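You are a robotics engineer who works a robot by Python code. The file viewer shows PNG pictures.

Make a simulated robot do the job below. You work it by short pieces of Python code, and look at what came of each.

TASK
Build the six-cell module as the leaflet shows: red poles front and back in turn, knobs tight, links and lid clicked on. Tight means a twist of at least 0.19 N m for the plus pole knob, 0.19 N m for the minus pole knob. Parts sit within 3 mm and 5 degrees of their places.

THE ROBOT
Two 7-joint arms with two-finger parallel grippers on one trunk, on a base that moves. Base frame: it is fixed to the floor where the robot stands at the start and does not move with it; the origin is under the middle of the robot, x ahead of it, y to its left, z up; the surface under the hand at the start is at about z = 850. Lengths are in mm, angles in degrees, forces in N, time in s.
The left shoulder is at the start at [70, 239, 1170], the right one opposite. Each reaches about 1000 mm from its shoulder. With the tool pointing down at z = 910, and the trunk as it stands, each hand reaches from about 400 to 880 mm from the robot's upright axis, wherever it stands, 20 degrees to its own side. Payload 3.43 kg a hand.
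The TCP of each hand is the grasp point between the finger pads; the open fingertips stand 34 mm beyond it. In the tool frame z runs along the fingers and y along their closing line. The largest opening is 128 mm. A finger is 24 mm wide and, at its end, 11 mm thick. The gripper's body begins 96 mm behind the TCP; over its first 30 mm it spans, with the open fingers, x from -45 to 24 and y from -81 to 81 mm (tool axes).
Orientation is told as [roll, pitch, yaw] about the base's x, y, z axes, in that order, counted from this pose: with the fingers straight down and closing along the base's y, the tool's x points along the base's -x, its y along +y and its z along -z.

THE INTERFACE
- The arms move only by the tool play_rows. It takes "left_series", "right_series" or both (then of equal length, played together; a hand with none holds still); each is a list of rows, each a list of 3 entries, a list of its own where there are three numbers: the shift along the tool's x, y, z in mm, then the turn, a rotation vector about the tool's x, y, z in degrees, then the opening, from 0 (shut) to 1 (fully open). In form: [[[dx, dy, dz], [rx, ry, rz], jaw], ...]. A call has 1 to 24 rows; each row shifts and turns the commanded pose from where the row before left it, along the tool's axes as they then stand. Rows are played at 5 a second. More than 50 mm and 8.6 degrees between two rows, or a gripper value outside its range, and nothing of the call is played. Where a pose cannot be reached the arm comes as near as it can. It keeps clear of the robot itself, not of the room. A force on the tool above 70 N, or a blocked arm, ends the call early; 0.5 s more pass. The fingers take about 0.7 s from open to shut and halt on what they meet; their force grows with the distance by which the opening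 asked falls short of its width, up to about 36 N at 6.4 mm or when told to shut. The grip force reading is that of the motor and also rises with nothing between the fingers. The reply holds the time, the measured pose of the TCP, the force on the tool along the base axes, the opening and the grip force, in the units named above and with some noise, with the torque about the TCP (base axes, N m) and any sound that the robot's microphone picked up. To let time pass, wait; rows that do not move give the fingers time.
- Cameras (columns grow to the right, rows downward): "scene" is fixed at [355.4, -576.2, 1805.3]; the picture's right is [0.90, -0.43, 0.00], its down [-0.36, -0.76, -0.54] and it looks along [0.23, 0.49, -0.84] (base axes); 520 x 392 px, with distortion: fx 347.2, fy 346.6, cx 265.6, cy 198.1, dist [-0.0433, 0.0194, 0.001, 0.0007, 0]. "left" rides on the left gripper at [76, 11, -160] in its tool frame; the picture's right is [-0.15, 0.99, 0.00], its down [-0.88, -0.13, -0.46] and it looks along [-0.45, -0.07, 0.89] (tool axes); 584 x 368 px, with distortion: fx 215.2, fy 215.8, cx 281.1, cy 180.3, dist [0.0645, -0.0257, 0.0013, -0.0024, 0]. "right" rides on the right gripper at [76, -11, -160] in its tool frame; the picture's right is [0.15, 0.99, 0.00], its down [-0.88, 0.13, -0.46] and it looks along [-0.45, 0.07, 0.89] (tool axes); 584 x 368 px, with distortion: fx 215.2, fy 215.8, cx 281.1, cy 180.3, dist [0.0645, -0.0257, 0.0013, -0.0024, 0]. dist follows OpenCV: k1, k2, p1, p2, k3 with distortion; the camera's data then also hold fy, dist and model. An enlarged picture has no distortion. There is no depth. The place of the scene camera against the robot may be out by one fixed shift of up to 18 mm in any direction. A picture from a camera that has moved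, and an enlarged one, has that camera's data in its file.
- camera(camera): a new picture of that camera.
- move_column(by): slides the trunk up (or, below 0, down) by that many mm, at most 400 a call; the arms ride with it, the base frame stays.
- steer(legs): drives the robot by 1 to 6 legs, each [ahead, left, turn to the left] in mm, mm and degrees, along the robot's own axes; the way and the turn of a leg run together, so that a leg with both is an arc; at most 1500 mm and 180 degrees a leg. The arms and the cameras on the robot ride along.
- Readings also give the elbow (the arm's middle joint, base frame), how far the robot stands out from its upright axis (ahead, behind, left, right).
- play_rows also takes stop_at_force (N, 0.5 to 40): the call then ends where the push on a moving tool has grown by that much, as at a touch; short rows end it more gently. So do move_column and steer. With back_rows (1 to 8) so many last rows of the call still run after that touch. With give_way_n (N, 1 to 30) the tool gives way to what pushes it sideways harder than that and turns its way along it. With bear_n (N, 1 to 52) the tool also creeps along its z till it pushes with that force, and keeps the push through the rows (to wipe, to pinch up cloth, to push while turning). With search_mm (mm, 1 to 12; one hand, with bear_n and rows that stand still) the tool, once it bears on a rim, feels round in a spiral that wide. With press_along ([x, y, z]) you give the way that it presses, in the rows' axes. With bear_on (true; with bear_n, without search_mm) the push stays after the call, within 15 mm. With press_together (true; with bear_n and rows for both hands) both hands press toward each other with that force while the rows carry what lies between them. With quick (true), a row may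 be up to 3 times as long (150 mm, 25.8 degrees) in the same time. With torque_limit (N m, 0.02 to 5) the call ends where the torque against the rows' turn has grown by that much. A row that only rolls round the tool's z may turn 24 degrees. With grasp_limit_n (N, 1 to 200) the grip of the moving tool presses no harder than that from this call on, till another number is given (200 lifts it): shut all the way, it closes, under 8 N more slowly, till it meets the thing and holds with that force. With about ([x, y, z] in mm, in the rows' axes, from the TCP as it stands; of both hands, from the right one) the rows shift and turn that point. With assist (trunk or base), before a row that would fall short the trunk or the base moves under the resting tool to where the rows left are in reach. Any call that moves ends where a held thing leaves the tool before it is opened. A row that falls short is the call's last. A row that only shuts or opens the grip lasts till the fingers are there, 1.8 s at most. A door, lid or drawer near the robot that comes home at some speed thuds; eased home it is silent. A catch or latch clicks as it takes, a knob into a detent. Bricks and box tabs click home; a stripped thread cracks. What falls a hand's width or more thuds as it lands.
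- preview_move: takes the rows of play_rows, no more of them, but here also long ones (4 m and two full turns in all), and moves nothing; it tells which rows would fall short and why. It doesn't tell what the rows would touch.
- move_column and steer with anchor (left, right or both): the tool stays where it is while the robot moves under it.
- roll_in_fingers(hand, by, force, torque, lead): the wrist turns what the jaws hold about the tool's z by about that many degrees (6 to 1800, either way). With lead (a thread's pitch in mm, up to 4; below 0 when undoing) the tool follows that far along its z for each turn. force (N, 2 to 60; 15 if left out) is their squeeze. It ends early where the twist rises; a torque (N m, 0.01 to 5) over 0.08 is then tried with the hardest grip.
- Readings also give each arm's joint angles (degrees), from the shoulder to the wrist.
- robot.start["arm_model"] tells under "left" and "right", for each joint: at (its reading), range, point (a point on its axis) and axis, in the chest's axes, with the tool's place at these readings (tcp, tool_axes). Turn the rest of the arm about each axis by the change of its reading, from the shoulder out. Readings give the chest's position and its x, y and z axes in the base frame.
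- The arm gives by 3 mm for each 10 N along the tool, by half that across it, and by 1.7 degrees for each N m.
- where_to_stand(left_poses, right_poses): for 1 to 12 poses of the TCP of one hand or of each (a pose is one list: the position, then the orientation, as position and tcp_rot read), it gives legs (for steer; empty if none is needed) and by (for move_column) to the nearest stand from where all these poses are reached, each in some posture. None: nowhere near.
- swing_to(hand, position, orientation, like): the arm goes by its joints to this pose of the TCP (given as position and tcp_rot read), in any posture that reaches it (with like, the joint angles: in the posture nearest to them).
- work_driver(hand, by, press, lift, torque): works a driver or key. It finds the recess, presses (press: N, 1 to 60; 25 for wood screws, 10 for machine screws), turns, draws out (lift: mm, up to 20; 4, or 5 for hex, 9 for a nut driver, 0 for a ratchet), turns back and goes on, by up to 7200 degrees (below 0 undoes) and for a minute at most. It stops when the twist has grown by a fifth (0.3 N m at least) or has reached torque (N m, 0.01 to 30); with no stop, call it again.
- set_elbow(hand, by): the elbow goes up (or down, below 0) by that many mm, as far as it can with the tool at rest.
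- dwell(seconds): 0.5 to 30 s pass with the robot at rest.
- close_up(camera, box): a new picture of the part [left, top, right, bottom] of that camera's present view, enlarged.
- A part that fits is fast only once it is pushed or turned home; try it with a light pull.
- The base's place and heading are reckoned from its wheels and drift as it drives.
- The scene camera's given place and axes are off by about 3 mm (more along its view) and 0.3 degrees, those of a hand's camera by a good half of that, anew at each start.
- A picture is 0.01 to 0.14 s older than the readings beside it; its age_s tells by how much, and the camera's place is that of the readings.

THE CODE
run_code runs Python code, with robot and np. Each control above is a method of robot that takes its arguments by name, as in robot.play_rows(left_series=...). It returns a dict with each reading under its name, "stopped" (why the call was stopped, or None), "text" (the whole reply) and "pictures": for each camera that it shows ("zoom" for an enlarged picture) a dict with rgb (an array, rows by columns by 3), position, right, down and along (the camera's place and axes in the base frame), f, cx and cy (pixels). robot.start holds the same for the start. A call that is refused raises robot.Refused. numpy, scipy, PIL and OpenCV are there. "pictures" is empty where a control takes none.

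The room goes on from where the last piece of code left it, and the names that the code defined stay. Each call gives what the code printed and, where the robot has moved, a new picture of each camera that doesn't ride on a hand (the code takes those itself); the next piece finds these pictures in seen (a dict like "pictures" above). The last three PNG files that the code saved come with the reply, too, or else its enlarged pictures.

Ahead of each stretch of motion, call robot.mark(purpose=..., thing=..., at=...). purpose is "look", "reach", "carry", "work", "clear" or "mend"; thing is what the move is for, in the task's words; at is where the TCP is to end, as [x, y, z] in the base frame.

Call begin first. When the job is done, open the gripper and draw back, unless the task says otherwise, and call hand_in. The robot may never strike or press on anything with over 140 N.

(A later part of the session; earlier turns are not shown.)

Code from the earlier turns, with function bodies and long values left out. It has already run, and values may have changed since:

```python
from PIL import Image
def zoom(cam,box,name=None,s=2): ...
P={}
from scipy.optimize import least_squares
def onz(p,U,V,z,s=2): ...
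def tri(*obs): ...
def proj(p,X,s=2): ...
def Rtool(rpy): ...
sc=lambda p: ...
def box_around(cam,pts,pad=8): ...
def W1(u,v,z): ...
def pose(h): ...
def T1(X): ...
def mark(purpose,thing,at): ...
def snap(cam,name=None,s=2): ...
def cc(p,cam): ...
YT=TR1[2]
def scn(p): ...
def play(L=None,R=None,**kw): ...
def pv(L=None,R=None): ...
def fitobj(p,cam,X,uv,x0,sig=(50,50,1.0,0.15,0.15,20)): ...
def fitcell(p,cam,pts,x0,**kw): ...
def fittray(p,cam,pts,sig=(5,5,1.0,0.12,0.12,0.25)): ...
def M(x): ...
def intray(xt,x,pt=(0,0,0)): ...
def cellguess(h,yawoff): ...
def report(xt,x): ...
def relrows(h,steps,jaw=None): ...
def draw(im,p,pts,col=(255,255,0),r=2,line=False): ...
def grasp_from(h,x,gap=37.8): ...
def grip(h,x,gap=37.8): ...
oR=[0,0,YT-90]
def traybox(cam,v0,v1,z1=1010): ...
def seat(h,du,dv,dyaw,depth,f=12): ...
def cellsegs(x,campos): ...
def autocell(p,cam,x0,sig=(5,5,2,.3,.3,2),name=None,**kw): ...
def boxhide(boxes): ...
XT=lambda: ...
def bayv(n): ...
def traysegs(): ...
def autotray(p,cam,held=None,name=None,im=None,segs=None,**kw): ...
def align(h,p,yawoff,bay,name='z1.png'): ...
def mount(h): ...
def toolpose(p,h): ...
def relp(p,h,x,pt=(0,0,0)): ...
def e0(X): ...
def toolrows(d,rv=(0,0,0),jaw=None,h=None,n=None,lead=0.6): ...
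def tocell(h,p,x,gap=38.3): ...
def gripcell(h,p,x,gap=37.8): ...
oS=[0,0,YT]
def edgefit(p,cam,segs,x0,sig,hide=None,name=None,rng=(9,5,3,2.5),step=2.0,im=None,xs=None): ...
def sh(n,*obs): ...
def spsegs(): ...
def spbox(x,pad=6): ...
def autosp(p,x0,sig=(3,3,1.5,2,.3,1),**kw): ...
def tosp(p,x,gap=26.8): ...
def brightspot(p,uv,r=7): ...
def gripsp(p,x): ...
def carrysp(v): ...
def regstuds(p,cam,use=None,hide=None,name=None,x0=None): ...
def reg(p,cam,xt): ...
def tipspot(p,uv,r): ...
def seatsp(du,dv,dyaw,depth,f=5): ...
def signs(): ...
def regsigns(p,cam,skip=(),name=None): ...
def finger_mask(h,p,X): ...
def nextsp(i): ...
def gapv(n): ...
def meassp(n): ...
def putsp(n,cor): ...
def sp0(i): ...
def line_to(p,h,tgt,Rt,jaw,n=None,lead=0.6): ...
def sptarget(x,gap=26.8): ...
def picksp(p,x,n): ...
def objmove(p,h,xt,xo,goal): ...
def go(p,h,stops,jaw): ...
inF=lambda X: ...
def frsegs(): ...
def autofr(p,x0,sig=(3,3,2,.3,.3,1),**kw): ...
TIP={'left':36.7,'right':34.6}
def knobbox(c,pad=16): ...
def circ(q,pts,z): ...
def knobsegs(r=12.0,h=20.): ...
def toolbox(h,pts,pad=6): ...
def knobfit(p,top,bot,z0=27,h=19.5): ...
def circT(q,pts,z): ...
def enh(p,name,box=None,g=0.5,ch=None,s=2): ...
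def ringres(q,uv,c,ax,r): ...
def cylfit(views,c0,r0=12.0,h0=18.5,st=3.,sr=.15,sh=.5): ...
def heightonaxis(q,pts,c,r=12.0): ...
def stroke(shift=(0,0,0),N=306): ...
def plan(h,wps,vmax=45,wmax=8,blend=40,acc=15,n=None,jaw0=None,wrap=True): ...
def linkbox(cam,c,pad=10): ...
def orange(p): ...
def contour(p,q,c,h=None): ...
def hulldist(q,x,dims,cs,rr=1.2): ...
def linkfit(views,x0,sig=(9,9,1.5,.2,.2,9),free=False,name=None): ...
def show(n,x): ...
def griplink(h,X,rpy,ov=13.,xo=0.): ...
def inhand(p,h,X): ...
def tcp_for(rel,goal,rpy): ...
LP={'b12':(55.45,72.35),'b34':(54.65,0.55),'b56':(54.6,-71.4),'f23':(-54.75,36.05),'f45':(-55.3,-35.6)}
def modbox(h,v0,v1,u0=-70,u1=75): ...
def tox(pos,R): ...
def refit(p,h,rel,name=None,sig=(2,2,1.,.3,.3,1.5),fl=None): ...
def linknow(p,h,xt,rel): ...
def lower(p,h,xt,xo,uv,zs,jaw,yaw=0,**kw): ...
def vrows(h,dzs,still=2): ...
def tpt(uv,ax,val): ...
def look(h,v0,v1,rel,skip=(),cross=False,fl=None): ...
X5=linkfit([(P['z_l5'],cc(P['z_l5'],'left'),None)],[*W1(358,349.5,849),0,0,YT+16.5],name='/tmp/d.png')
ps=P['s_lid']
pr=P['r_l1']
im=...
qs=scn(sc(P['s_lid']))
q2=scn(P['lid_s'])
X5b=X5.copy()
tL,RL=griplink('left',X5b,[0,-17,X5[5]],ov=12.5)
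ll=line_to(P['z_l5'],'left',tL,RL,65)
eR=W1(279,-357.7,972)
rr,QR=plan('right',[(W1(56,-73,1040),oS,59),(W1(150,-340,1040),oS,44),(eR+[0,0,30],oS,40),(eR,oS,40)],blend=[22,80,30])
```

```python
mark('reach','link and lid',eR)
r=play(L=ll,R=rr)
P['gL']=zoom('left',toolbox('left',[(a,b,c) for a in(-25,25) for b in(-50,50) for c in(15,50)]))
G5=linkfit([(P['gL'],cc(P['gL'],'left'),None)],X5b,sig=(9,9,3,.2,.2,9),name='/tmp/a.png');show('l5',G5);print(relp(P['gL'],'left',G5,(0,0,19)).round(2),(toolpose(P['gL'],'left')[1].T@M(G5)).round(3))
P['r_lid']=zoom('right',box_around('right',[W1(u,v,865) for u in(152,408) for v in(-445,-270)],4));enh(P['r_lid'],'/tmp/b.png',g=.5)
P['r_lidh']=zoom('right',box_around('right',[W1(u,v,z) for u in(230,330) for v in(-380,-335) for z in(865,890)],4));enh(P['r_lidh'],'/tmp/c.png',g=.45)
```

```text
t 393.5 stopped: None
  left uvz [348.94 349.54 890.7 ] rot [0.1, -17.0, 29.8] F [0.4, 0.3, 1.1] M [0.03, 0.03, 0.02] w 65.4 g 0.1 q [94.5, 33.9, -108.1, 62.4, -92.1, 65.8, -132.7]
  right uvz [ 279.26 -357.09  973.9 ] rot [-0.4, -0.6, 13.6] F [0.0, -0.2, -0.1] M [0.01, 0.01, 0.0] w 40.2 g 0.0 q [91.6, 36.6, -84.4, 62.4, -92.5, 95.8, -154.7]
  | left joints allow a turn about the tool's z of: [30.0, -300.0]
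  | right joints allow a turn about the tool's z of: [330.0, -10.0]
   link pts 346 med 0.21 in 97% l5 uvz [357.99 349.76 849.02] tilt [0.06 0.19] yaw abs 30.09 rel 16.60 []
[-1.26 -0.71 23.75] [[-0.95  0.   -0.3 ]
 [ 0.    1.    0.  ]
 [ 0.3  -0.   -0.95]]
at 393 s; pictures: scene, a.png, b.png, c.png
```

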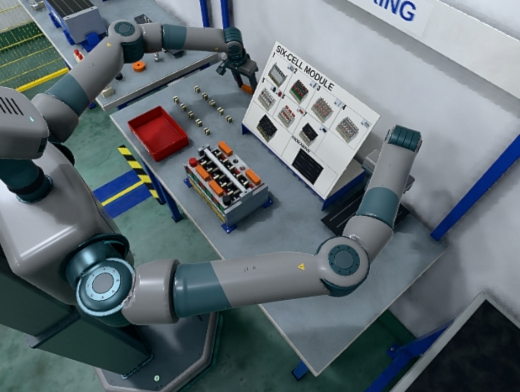

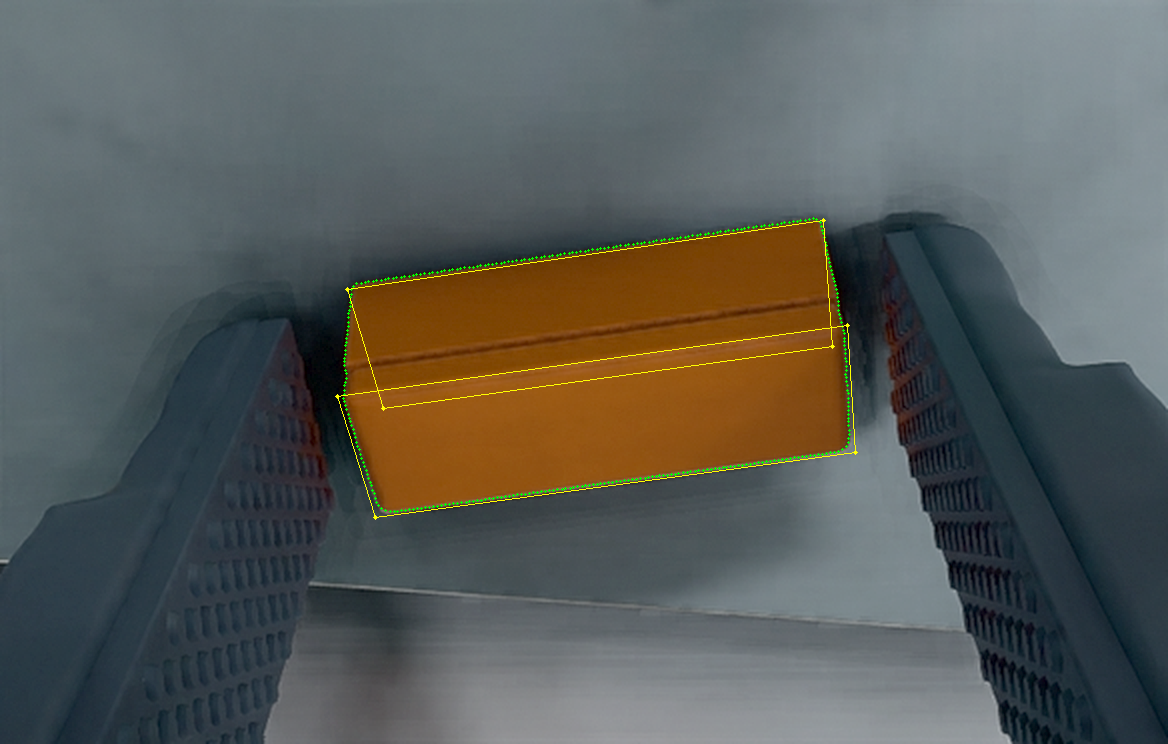

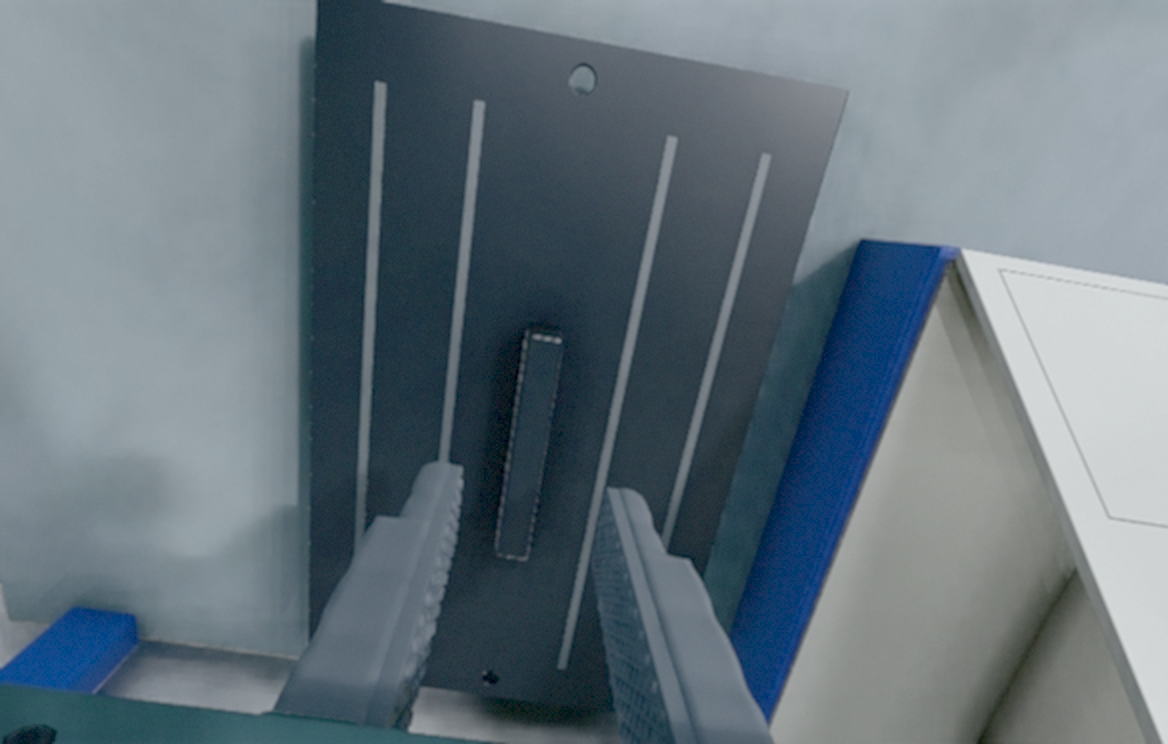

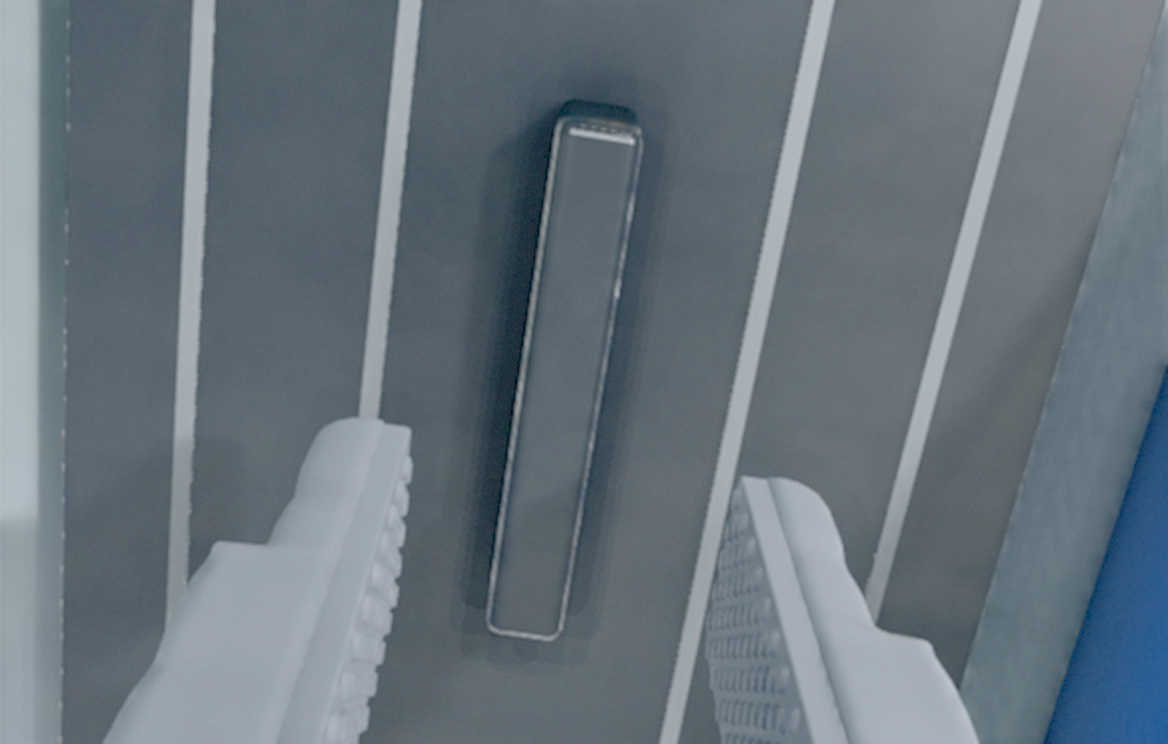

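```python
q=cc(P['r_lid'],'right');qh=cc(P['r_lidh'],'right')
for z in(862,866,870):
    H=np.array([T1(onz(q,*uv,z)) for uv in[(490,678),(582,78)]]);c=H.mean(0);ax=(H[0]-H[1]);L_=np.linalg.norm(ax);ax/=L_;B=np.array([ax,[-ax[1],ax[0],0]])
    print(z,'centre',c.round(1),'holes',L_.round(1),'yaw rel',np.degrees(np.arctan2(ax[1],ax[0])).round(2))
    print(((np.array([T1(onz(q,*uv,z)) for uv in[(848,91),(381,83),(480,101),(672,137),(766,154),(562,668),(316,60),(309,600),(450,689),(569,76),(596,80)]])-c)@B.T).round(1).tolist())
    for zh in(z+20,z+24,z+28):print('  ',zh,((np.array([T1(onz(qh,*uv,zh)) for uv in[(556,118),(644,130),(562,641),(486,632)]])-c)@B.T).round(1).tolist())
    print('  foot',((np.array([T1(onz(qh,*uv,z)) for uv in[(562,99),(637,109)]])-c)@B.T).round(1).tolist())
print(tri((q,582,78),(qs,217,436)),tri((q,490,678),(qs,588,135)),tri((q,848,91),(qs,55,314)))
```

```text
862 centre [ 277.2 -359.   862. ] holes 230.1 yaw rel -0.11
[[-124.4, 83.4], [-104.1, -62.2], [-104.2, -30.9], [-104.0, 31.6], [-104.1, 63.0], [104.4, 31.7], [-107.0, -82.5], [86.7, -82.7], [124.0, -17.5], [-114.9, -4.1], [-115.2, 4.4]]
   882 [[-40.6, -6.3], [-40.9, 6.7], [43.5, 7.3], [43.9, -5.8]]
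   886 [[-41.1, -6.4], [-41.5, 6.5], [41.6, 7.1], [41.9, -5.8]]
   890 [[-41.7, -6.4], [-42.0, 6.3], [39.7, 6.8], [40.0, -5.8]]
  foot [[-40.7, -5.7], [-41.0, 6.3]]
866 centre [ 276.1 -359.1  866. ] holes 226.7 yaw rel -0.11
[[-122.6, 82.1], [-102.6, -61.3], [-102.7, -30.4], [-102.5, 31.1], [-102.5, 62.1], [102.9, 31.3], [-105.4, -81.3], [85.4, -81.5], [122.2, -17.3], [-113.2, -4.1], [-113.5, 4.4]]
   886 [[-40.0, -6.2], [-40.3, 6.6], [42.7, 7.2], [43.1, -5.7]]
   890 [[-40.6, -6.3], [-40.9, 6.4], [40.8, 6.9], [41.2, -5.7]]
   894 [[-41.2, -6.3], [-41.5, 6.2], [38.9, 6.7], [39.3, -5.7]]
  foot [[-40.1, -5.6], [-40.4, 6.2]]
870 centre [ 275.  -359.2  870. ] holes 223.3 yaw rel -0.11
[[-120.8, 80.9], [-101.1, -60.3], [-101.1, -29.9], [-100.9, 30.7], [-101.0, 61.1], [101.4, 30.8], [-103.9, -80.1], [84.1, -80.3], [120.4, -17.0], [-111.5, -4.0], [-111.8, 4.3]]
   890 [[-39.5, -6.1], [-39.8, 6.5], [42.0, 7.1], [42.3, -5.6]]
   894 [[-40.0, -6.2], [-40.3, 6.3], [40.1, 6.8], [40.4, -5.6]]
   898 [[-40.6, -6.2], [-40.9, 6.0], [38.2, 6.6], [38.5, -5.7]]
  foot [[-39.5, -5.5], [-39.8, 6.1]]
(array([ 768.97, -256.76,  873.67]), array([0.28, 0.28])) (array([ 983.11, -205.55,  873.55]), array([0.02, 0.02])) (array([ 741.15, -181.24,  870.76]), array([1.06, 1.06]))
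at 393 s; pictures: none, as the robot has not moved
```

```python
LID={'h+':(110.1,0,0),'h-':(-110.1,0,0)}
Xm=[(110.1,0,0),(-110.1,0,0),(-119.1,79.7,0),(-99.7,-60,0),(-99.7,-30,0),(-99.7,30,0),(-99.7,60,0),(99.7,30,0)]
XL=fitobj(P['r_lid'],'right',Xm,[(490,678),(582,78),(848,91),(381,83),(480,101),(672,137),(766,154),(562,668)],[*W1(274,-359.3,873.6),0,0,YT],(9,9,3,.2,.2,3));show('lid',XL)
RR=Rtool([0,0,XL[5]]);tR=XL[:3]+[0,0,5]-RR@np.array([0.4,0.1,TIP['right']]);print(T1(tR))
mark('reach','link',pose('left')[0])
r=play(L=[[[0,0,0],[0,0,0],44/128]])
relL=inhand(P['gL'],'left',G5);o=[0,-17,YT];end=tcp_for(relL[0],W1(*LP['b34'],982),o);print(relL[0],T1(end))
ll,Q=plan('left',[(W1(315,338,1000),[0,-17,29],None),(W1(110,235,1060),[0,-17,20],None),(end+[0,0,22],o,None),(end,o,None)],blend=[70,90,22])
rr=line_to(P['r_lid'],'right',tR,RR,28)
pv(ll,rr);print(np.c_[np.array([T1(q[:3]) for q in Q]),Q[:,5]].round(0))
```

```text
fit rms 0.4 max 0.9 lid uvz [ 273.93 -359.09  873.58] tilt [ 0.01 -0.05] yaw abs 13.36 rel -0.13 []
[ 274.33 -359.19  913.18]
t 394.0 stopped: None
  left uvz [348.94 349.54 890.5 ] rot [0.0, -16.9, 29.8] F [1.0, -0.1, 0.4] M [-0.01, 0.04, -0.03] w 53.2 g 31.8 q [94.5, 33.9, -108.1, 62.3, -92.0, 65.8, -132.8]
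  | left joints allow a turn about the tool's z of: [30.0, -300.0]
[ 4.39 -0.71 41.89] [  46.6     1.26 1023.35]
left 16 rows: every row is in reach
right 7 rows: every row is in reach
[[ 349.  350.  890.   30.]
 [ 345.  348.  904.   30.]
 [ 337.  345.  930.   30.]
 [ 320.  339.  968.   29.]
 [ 294.  327.  998.   28.]
 [ 260.  310. 1016.   27.]
 [ 224.  292. 1027.   25.]
 [ 187.  274. 1037.   23.]
 [ 153.  252. 1047.   22.]
 [ 124.  223. 1053.   20.]
 [ 101.  188. 1056.   19.]
 [  87.  149. 1055.   18.]
 [  76.  108. 1052.   16.]
 [  65.   68. 1050.   15.]
 [  54.   27. 1047.   14.]
 [  47.    4. 1037.   14.]
 [  47.    1. 1023.   13.]]
at 394 s; pictures: scene
```

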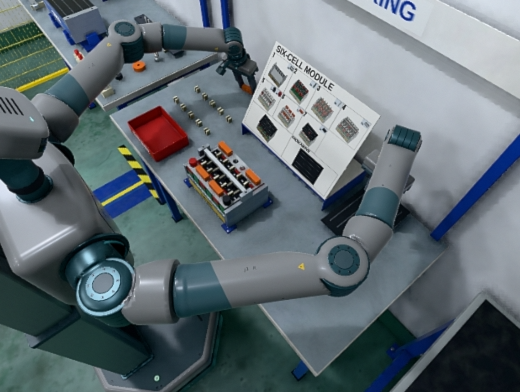

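```python
mark('carry','link',end)
r=play(L=ll,R=rr)
p,xt,relL2,xo=look('left',-110,110,relL);print(LP['b34']);linknow(p,'left',xt,relL)
```

```text
t 397.7 stopped: None
  left uvz [  44.8     1.46 1025.1 ] rot [-0.2, -16.9, 13.4] F [-0.1, -0.2, -1.3] M [-0.01, -0.03, 0.01] w 53.2 g 32.1 q [112.9, 17.1, -101.7, 118.9, -90.0, 78.4, -78.6]
  right uvz [ 274.4  -358.08  913.6 ] rot [0.1, -0.1, 13.3] F [-0.1, 0.0, 0.6] M [0.03, -0.01, 0.01] w 28.2 g 0.1 q [86.5, 37.3, -85.1, 63.4, -93.9, 90.9, -154.0]
  | left joints allow a turn about the tool's z of: [90.0, -250.0]
  | right joints allow a turn about the tool's z of: [330.0, -10.0]
   fit rms 0.9 max 1.9    fit rms 0.9 max 1.9 ['1+', '1-', '2+', '2-', '3+', '3-', '4+', '4-', '5+', '5-', '6-']
   link pts 337 med 0.21 in 95% 
   in hand [ 4.23 -1.   42.1 ] turn vs before [-0.11  0.18 -0.02]
   link uvz [ 52.76   0.88 983.25] rot about u,v,z [0.04 0.52 0.05]
(54.65, 0.55)
   link uvz [ 52.55   1.16 983.39] rot about u,v,z [-0.06  0.34  0.  ]
at 398 s; pictures: scene, a.png, c.png, b.png
```

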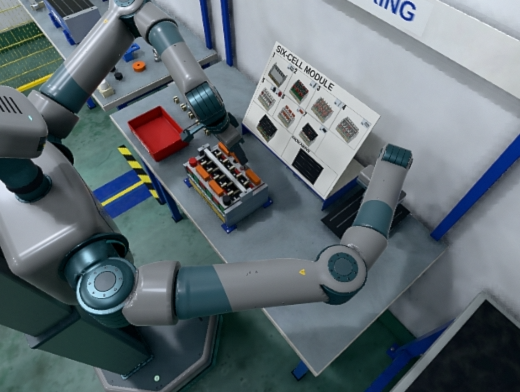

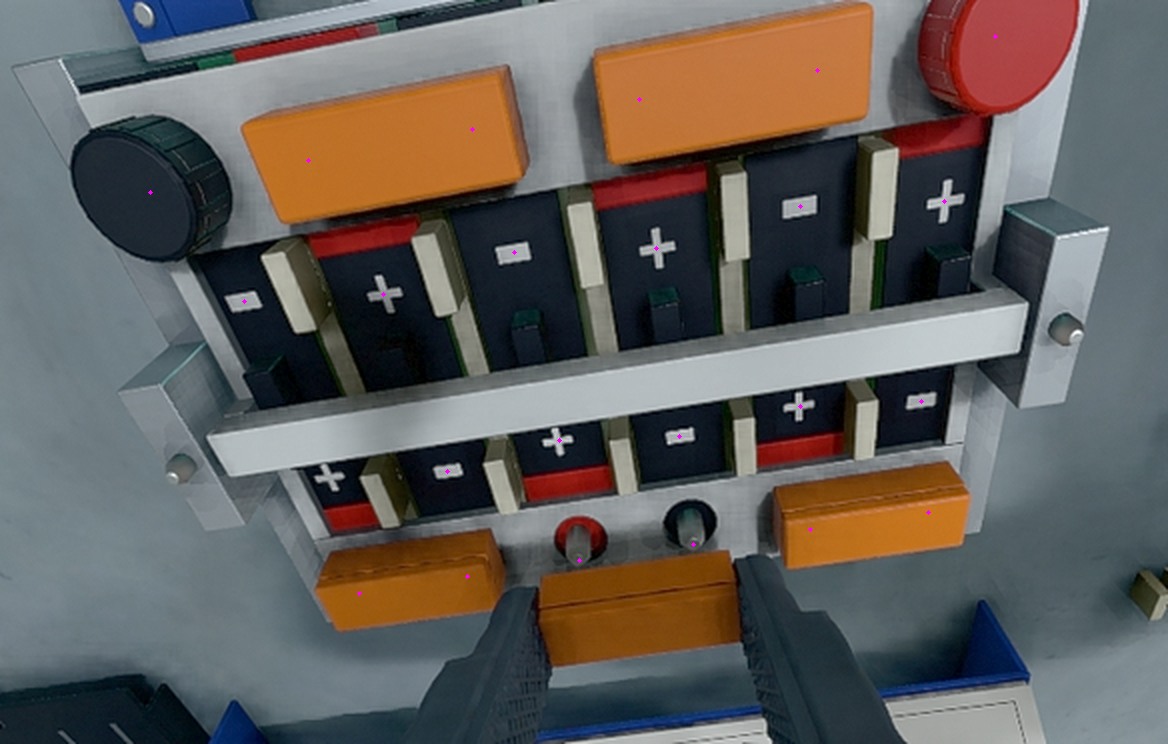

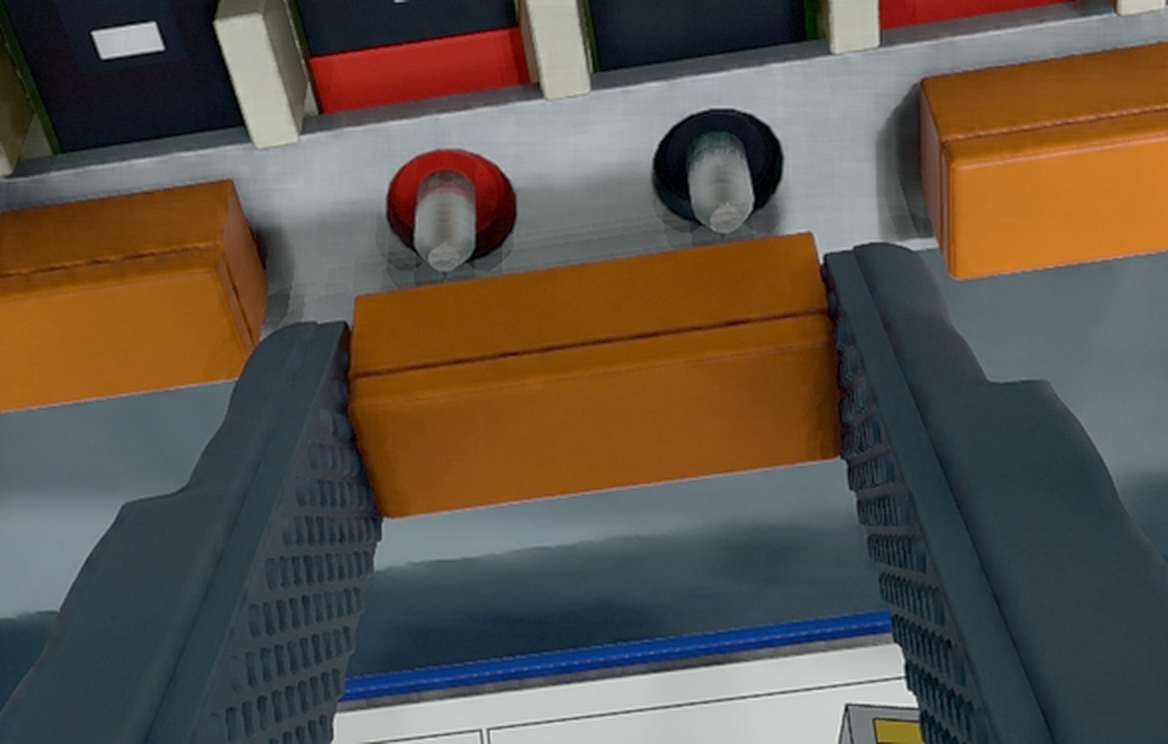

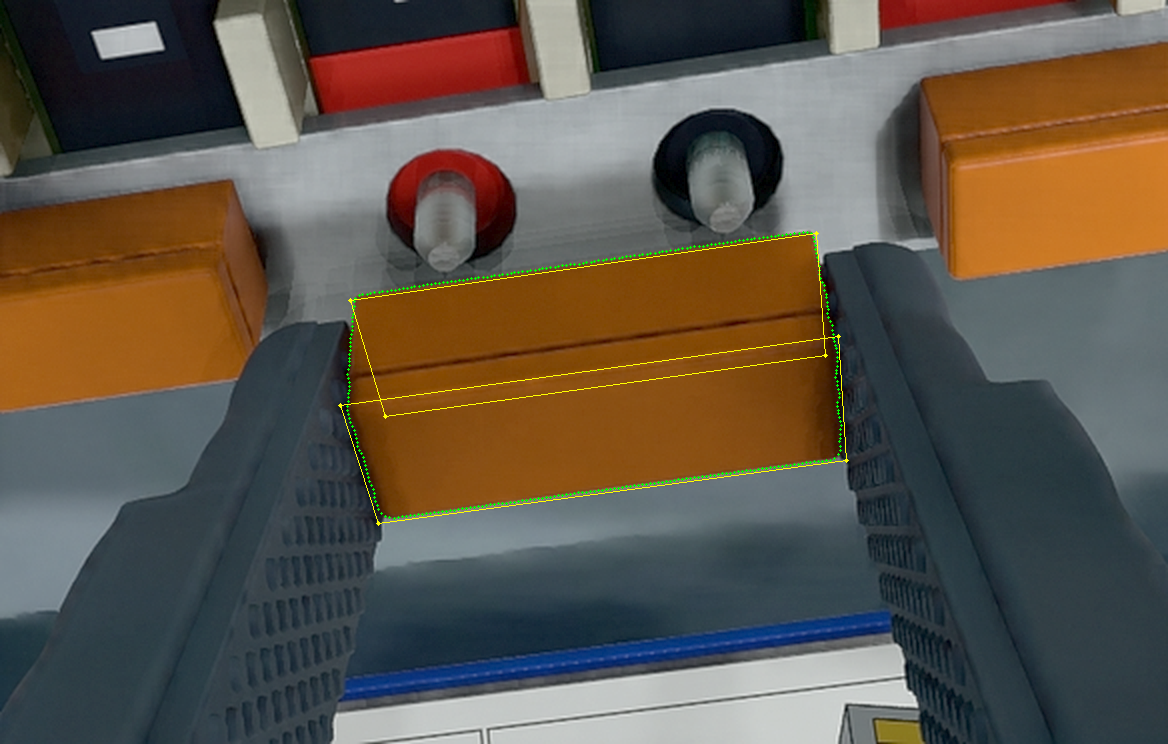

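```python
P['pins']=(p,xt)
r=lower(p,'left',xt,xo,LP['b34'],[980,975,969,963,957,952,948,945,943.5,943.5,943.5],44,stop_at_force=18)
p,xt,relL3,xo=look('left',-110,110,relL2)
```

```text
t 400.6 stopped: stopped in row 11 (left hand): the force on the tool changed by as much as was asked; the commanded pose now lies on the row's line, as far along as the tool got
  left uvz [ 46.21   1.33 992.8 ] rot [0.0, -17.5, 13.4] F [-1.9, 1.8, 0.3] M [0.01, 0.01, 0.02] w 53.2 g 32.2 q [110.1, 16.4, -103.8, 119.9, -94.7, 77.5, -76.3]
  | left joints allow a turn about the tool's z of: [90.0, -250.0]
  | heard: snap
  | stopped in row 11 (left hand): the force on the tool changed by as much as was asked; the commanded pose now lies on the row's line, as far along as the tool got
   fit rms 0.6 max 1.3    fit rms 0.6 max 1.3 ['1+', '1-', '2-', '3+', '3-', '4-', '5+', '5-', '6-']
   link pts 350 med 0.23 in 89% 
   in hand [ 4.36 -0.96 41.88] turn vs before [-0.14  0.17 -0.12]
   link uvz [ 53.93   0.41 951.46] rot about u,v,z [0.25 0.   0.14]
at 401 s; pictures: scene, a.png, c.png, b.png
```

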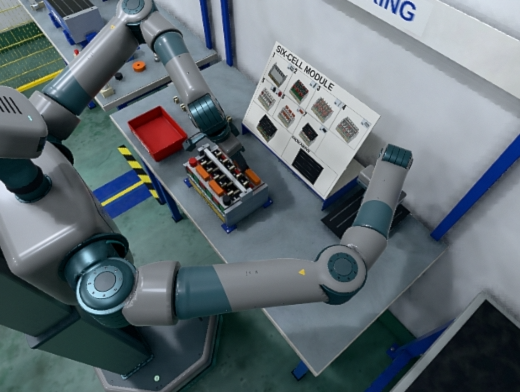

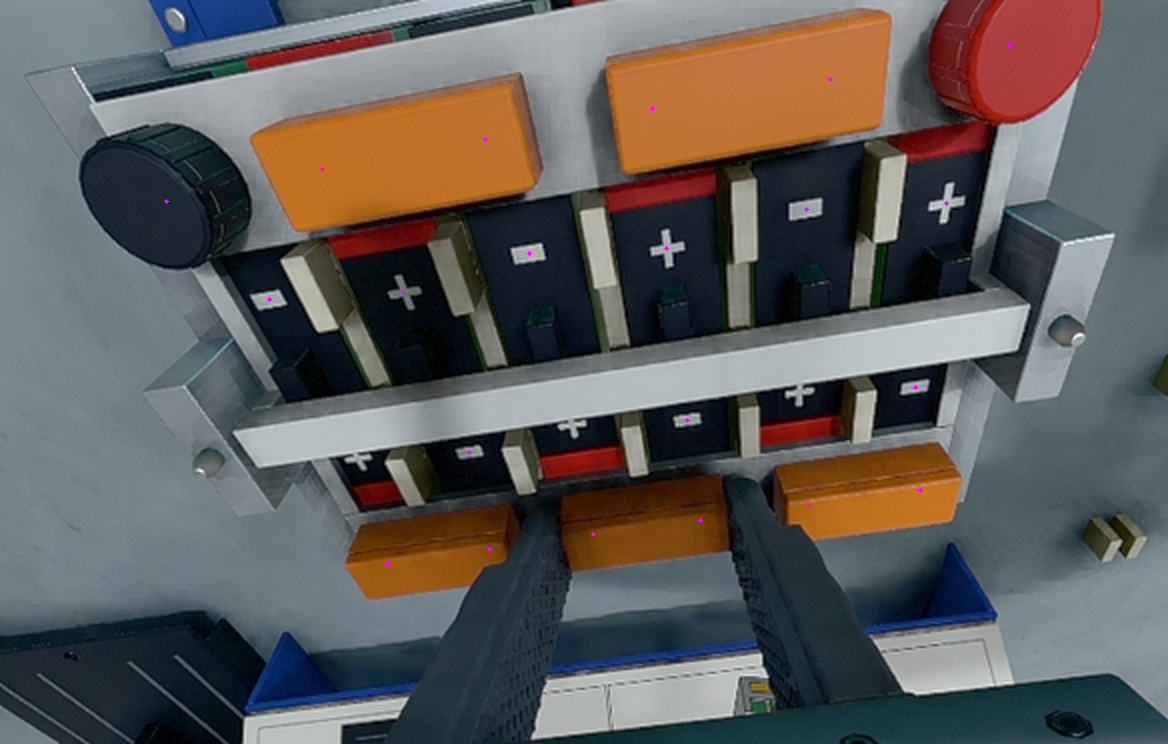

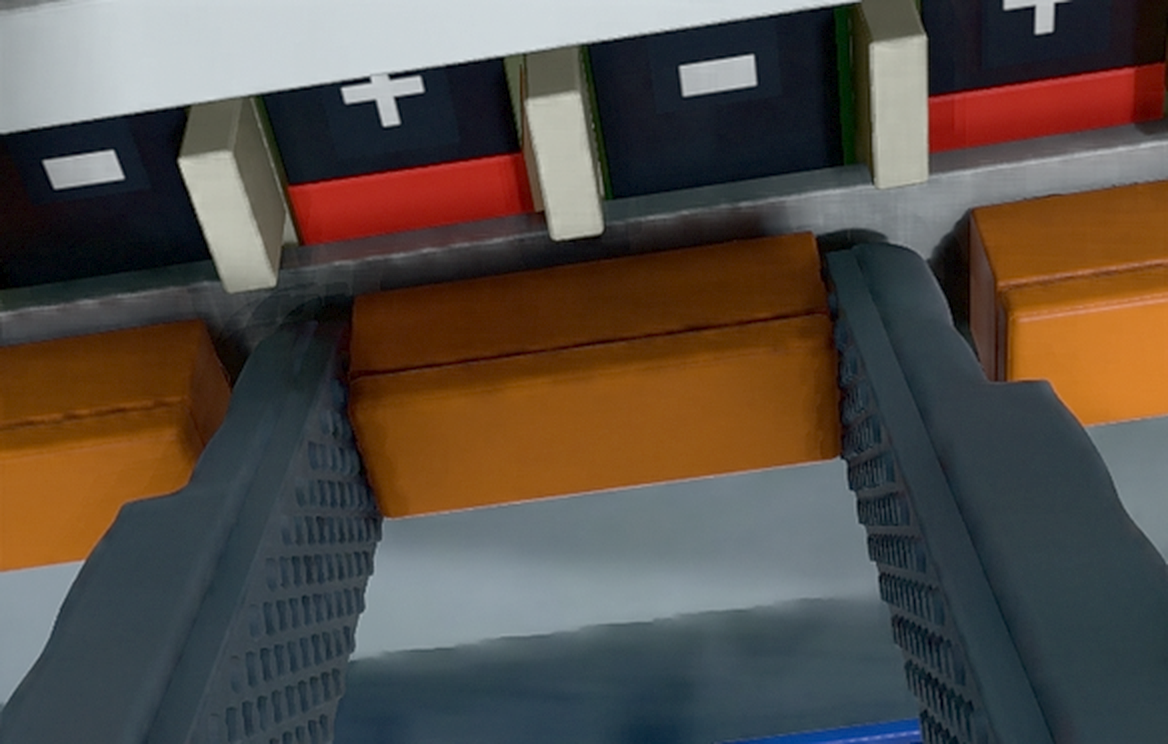

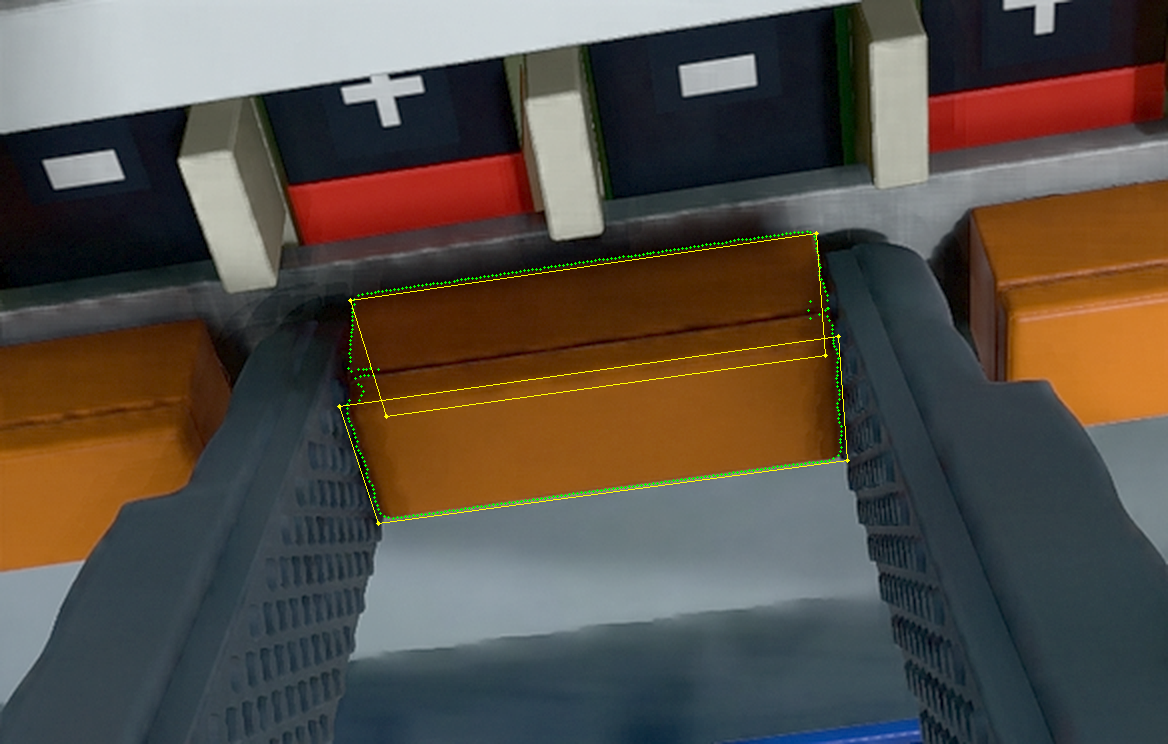

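```python
mark('work','link',pose('left')[0])
r=play(L=vrows('left',[1.1]))
P['r_lid2']=snap('right');enh(P['r_lid2'],'/tmp/a.png',g=.5)
P['r_lid3']=zoom('right',[170,0,420,180]);enh(P['r_lid3'],'/tmp/b.png',g=.5)
def fakecam(h,pos,rpy):
    t,B=mount(h);R=Rtool(rpy);A=R@B;p=dict(P['l4']);p.update(position=np.array(pos)+R@t,right=A[:,0],down=A[:,1],along=A[:,2]);return p
for c,o in[((40,290,1010),[0,0,YT]),((50,280,1000),[0,5,YT]),((50,280,1000),[0,0,YT+15])]:
    f=fakecam('left',W1(*c),o);print(c,o,T1(f['position']).round(0),proj(f,np.array([W1(0,110,981),W1(-80,119,995),W1(80,119,995),W1(0,-110,995),W1(-80,-119,995),W1(-60,125,850)])).round(0).tolist())
```

```text
t 401.3 stopped: None
  left uvz [ 46.31   1.3  992.8 ] rot [0.0, -17.5, 13.4] F [-1.7, 0.7, -0.8] M [-0.03, 0.02, 0.03] w 53.2 g 32.0 q [110.0, 16.4, -103.8, 119.9, -94.7, 77.5, -76.2]
  | left joints allow a turn about the tool's z of: [90.0, -250.0]
(40, 290, 1010) [0, 0, np.float64(13.483381118361455)] [ -36.  301. 1170.] [[147.0, 295.0], [5.0, 79.0], [234.0, 455.0], [-179.0, 374.0], [226.0, 315.0], [288.0, 138.0]]
(50, 280, 1000) [0, 5, np.float64(13.483381118361455)] [ -12.  291. 1166.] [[147.0, 278.0], [19.0, 42.0], [226.0, 454.0], [-170.0, 361.0], [250.0, 310.0], [304.0, 142.0]]
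(50, 280, 1000) [0, 0, np.float64(28.483381118361457)] [ -26.  271. 1160.] [[115.0, 156.0], [39.0, -136.0], [174.0, 370.0], [624.0, 382.0], [7775.0, 3462.0], [315.0, 34.0]]
at 401 s; pictures: scene, a.png, b.png
```

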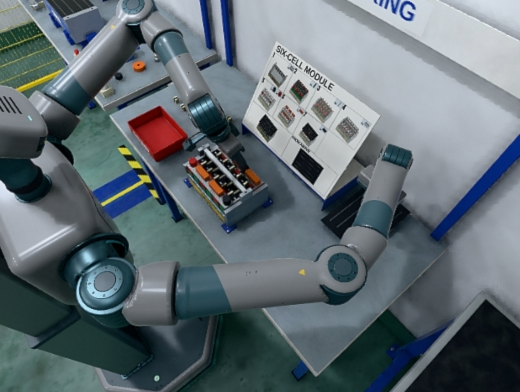

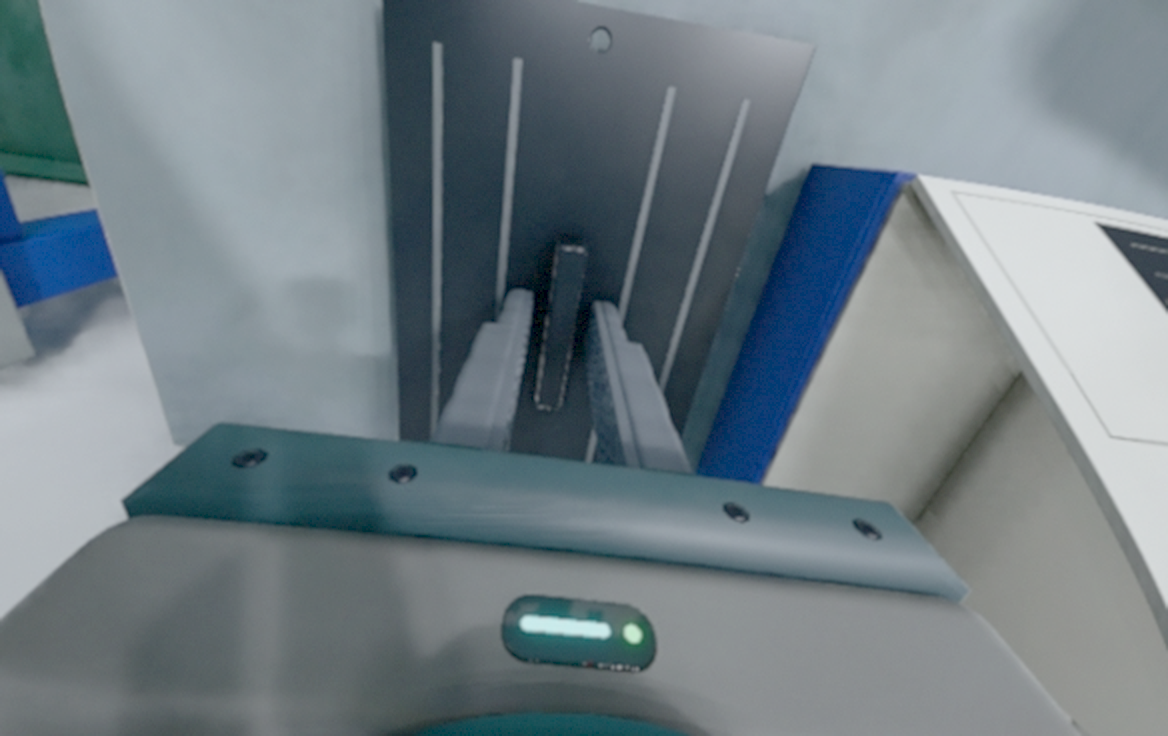

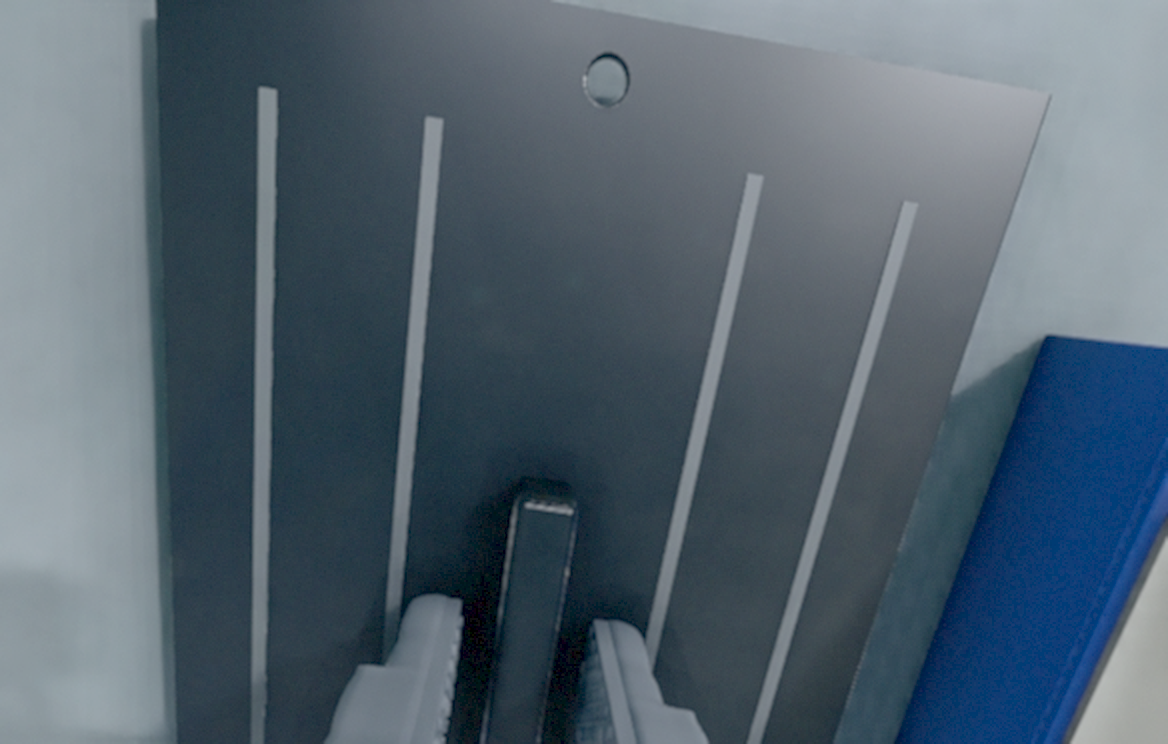

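```python
r=play(L=vrows('left',[0.9]))
def lidfit(p,cam,pts,lines,x0,sig=(9,9,3,.2,.2,3),q=None):
    """pts: [(model xyz, uv)], lines: [(y of a line along x, z, uv)]"""
    q=q or (cc(p,cam) if cam!='scene' else scn(p));x0=np.array(x0,float)
    def f(x):
        R=M(x);e=[(proj(q,np.array([a for a,b in pts],float)@R.T+x[:3])-np.array([b for a,b in pts])).ravel()]
        for y,z,uv in lines:
            A,B=proj(q,np.array([[-90,y,z],[10,y,z]])@R.T+x[:3]);d=(B-A)/np.linalg.norm(B-A);w=np.array(uv)-A;e.append([d[0]*w[1]-d[1]*w[0]])
        return np.r_[np.concatenate(e)/1.2,(x-x0)/np.array(sig)]
    s=least_squares(f,x0,loss='soft_l1');e=f(s.x)[:-6]*1.2;print('   lid rms %.2f max %.1f'%(e.std(),abs(e).max()),end=' ');return s.x
pts3=[((-110.1,0,0),(607,80)),((-119.1,79.7,0),(1050,94)),((-99.7,-60,0),(268,88)),((-99.7,-30,0),(434,117)),((-99.7,30,0),(755,175)),((-99.7,60,0),(910,202))]
ln3=[(-60,0,(258.5,740)),(-30,0,(393,640)),(30,0,(655,640)),(60,0,(761,740))]
GL=lidfit(P['r_lid3'],'right',pts3,ln3,XL);show('lid',GL);relLid=inhand(P['r_lid3'],'right',GL);print(relLid[0].round(2),relLid[1].round(4))
for c,o in[((50,280,1000),[0,0,YT]),((40,280,1000),[0,0,YT+10]),((40,270,990),[-10,0,YT+8]),((40,270,990),[10,0,YT+8])]:
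    f=fakecam('left',W1(*c),o);print(c,np.round(o),T1(f['position']).round(0),proj(f,np.array([W1(0,110,981),W1(-80,119,995),W1(80,119,995),W1(0,0,995),W1(-60,125,850)]),1).round(0).tolist())
```

```text
t 402.0 stopped: None
  left uvz [ 46.31   1.3  992.8 ] rot [0.0, -17.5, 13.4] F [-2.1, 0.8, -3.4] M [-0.01, 0.04, 0.01] w 53.2 g 32.4 q [110.0, 16.4, -103.8, 119.9, -94.7, 77.5, -76.2]
  | left joints allow a turn about the tool's z of: [90.0, -250.0]
   lid rms 1.60 max 4.3 lid uvz [ 274.41 -358.59  874.67] tilt [-0.09 -0.25] yaw abs 13.60 rel 0.12 []
[ 0.72  0.6  38.64] [[-1.    0.01  0.  ]
 [ 0.01  1.    0.  ]
 [-0.    0.   -1.  ]]
(50, 280, 1000) [ 0.  0. 13.] [ -26.  291. 1160.] [[67.0, 138.0], [-9.0, 18.0], [115.0, 225.0], [-64.0, 164.0], [143.0, 58.0]]
(40, 280, 1000) [ 0.  0. 23.] [ -37.  278. 1160.] [[64.0, 113.0], [9.0, -22.0], [100.0, 209.0], [-78.0, 118.0], [153.0, 41.0]]
(40, 270, 990) [-10.   0.  21.] [ -41.  298. 1146.] [[99.0, 116.0], [41.0, -8.0], [129.0, 203.0], [-22.0, 116.0], [185.0, 44.0]]
(40, 270, 990) [10.  0. 21.] [ -33.  243. 1149.] [[33.0, 132.0], [-26.0, -21.0], [85.0, 243.0], [-36.0, 163.0], [123.0, 46.0]]
at 402 s; pictures: scene
```

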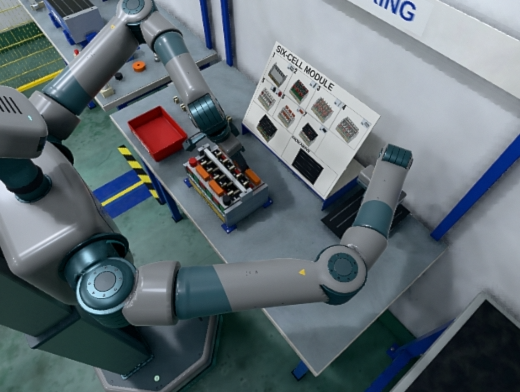

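```python
mark('clear','link',pose('left')[0])
r=play(L=[[[0,0,0],[0,0,0],59/128]])
mark('reach','lid',pose('right')[0])
r=play(R=[[[0,0,0],[0,0,0],0.]])
P['r_lid4']=zoom('right',[170,0,420,180]);enh(P['r_lid4'],'/tmp/b.png',g=.5)
relLid0=(np.array([relLid[0][0],0.1,relLid[0][2]]),relLid[1])
endR=tcp_for(relLid0[0],W1(0,0,1000),oR);print(T1(endR))
rr,QR=plan('right',[(W1(258,-364,1015),[0,0,YT-2],None),(W1(90,-335,1072),[0,0,YT-40],None),(endR+[0,0,32],oR,None),(endR,oR,None)],blend=[55,110,28],vmax=36,wmax=7,acc=9)
eL=W1(45,280,1005)
ll,QL=plan('left',[(W1(44,1.3,1042),[0,-17,YT],59),(W1(45,190,1045),[-6,-6,YT],59),(eL,[-10,0,YT],59)],blend=[22,60])
pv(ll,rr)
def clear_leaf(X):
    u,v,z=T1(X);du=(193+0.56*max(z-908,0))-u;dv=-251-v
    return max(du*.87,dv) if (du<0 or dv<0) else np.hypot(du*.87,dv)
E=[(a,b,c) for a in np.linspace(-120,120,13) for b in(-80,80) for c in(38,64)]+[(a,b,38) for a in(-120,120) for b in np.linspace(-80,80,9)]
for q_ in QR:
    X=q_[:3]+np.array(E)@Rtool(q_[3:6]).T;U=np.array([T1(x) for x in X]);m=(abs(U[:,0])<85)&(abs(U[:,1])<125)
    print(T1(q_[:3]).round(0),round(q_[5]-YT),'leaflet %.0f'%min(clear_leaf(x) for x in X),'max u %.0f'%U[:,0].max(),'low over module',U[m,2].min().round(0) if m.any() else '-')
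print(np.array([T1(q[:3]) for q in QL]).round(0))
```

```text
t 404.2 stopped: None
  left uvz [ 46.92   0.85 991.9 ] rot [0.1, -17.4, 13.3] F [-0.8, -0.5, 0.5] M [-0.01, 0.01, -0.02] w 59.2 g 0.1 q [110.0, 16.5, -103.8, 119.8, -94.7, 77.5, -76.4]
  | left joints allow a turn about the tool's z of: [90.0, -250.0]
t 404.8 stopped: None
  right uvz [ 274.98 -358.22  913.5 ] rot [0.1, -0.1, 13.3] F [1.4, -0.1, 1.6] M [-0.05, -0.02, 0.01] w 11.7 g 36.2 q [86.4, 37.3, -85.1, 63.3, -93.8, 90.9, -154.1]
  | right joints allow a turn about the tool's z of: [330.0, -10.0]
[  -0.1    -0.72 1038.64]
left 10 rows: every row is in reach
right 21 rows: right hand would fall short: row 16, 17, 18, 19, 20, 21 (row 16: the arm would meet the other arm; short by 19.0 mm and 3.0 degrees; the last pose is in reach with the trunk moved by -300.0 mm; with assist the robot looks for a place from which the rows are in reach)
[ 275. -358.  914.] 0 leaflet 27 max u 395 low over module -
[ 274. -359.  922.] 0 leaflet 27 max u 394 low over module -
[ 271. -360.  939.] -1 leaflet 28 max u 392 low over module -
[ 266. -361.  965.] -1 leaflet 29 max u 388 low over module -
[ 253. -361.  998.] -3 leaflet 28 max u 378 low over module -
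[ 228. -359. 1022.] -9 leaflet 26 max u 359 low over module -
[ 198. -354. 1035.] -16 leaflet 27 max u 335 low over module -
[ 168. -348. 1046.] -22 leaflet 34 max u 309 low over module -
[ 140. -339. 1055.] -29 leaflet 44 max u 283 low over module -
[ 114. -322. 1062.] -36 leaflet 51 max u 258 low over module -
[  92. -298. 1067.] -43 leaflet 56 max u 235 low over module -
[  75. -268. 1071.] -49 leaflet 58 max u 214 low over module 1007.0
[  63. -235. 1072.] -55 leaflet 57 max u 197 low over module 1008.0
[  54. -201. 1071.] -60 leaflet 59 max u 183 low over module 1007.0
[  45. -167. 1071.] -65 leaflet 70 max u 168 low over module 1007.0
[  36. -133. 1071.] -70 leaflet 85 max u 151 low over module 1007.0
[  26.  -99. 1071.] -75 leaflet 99 max u 134 low over module 1007.0
[  17.  -65. 1071.] -80 leaflet 115 max u 116 low over module 1007.0
[   8.  -31. 1071.] -85 leaflet 131 max u 97 low over module 1007.0
[   2.   -7. 1063.] -89 leaflet 140 max u 84 low over module 999.0
[  -0.   -1. 1047.] -90 leaflet 135 max u 80 low over module 983.0
[  -0.   -1. 1039.] -90 leaflet 131 max u 80 low over module 975.0
[[  46.    2.  993.]
 [  45.    2. 1006.]
 [  44.    4. 1033.]
 [  44.   42. 1043.]
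 [  44.   83. 1043.]
 [  45.  123. 1044.]
 [  45.  164. 1042.]
 [  45.  204. 1035.]
 [  45.  243. 1022.]
 [  45.  268. 1011.]
 [  45.  280. 1005.]]
at 405 s; pictures: scene, b.png
```

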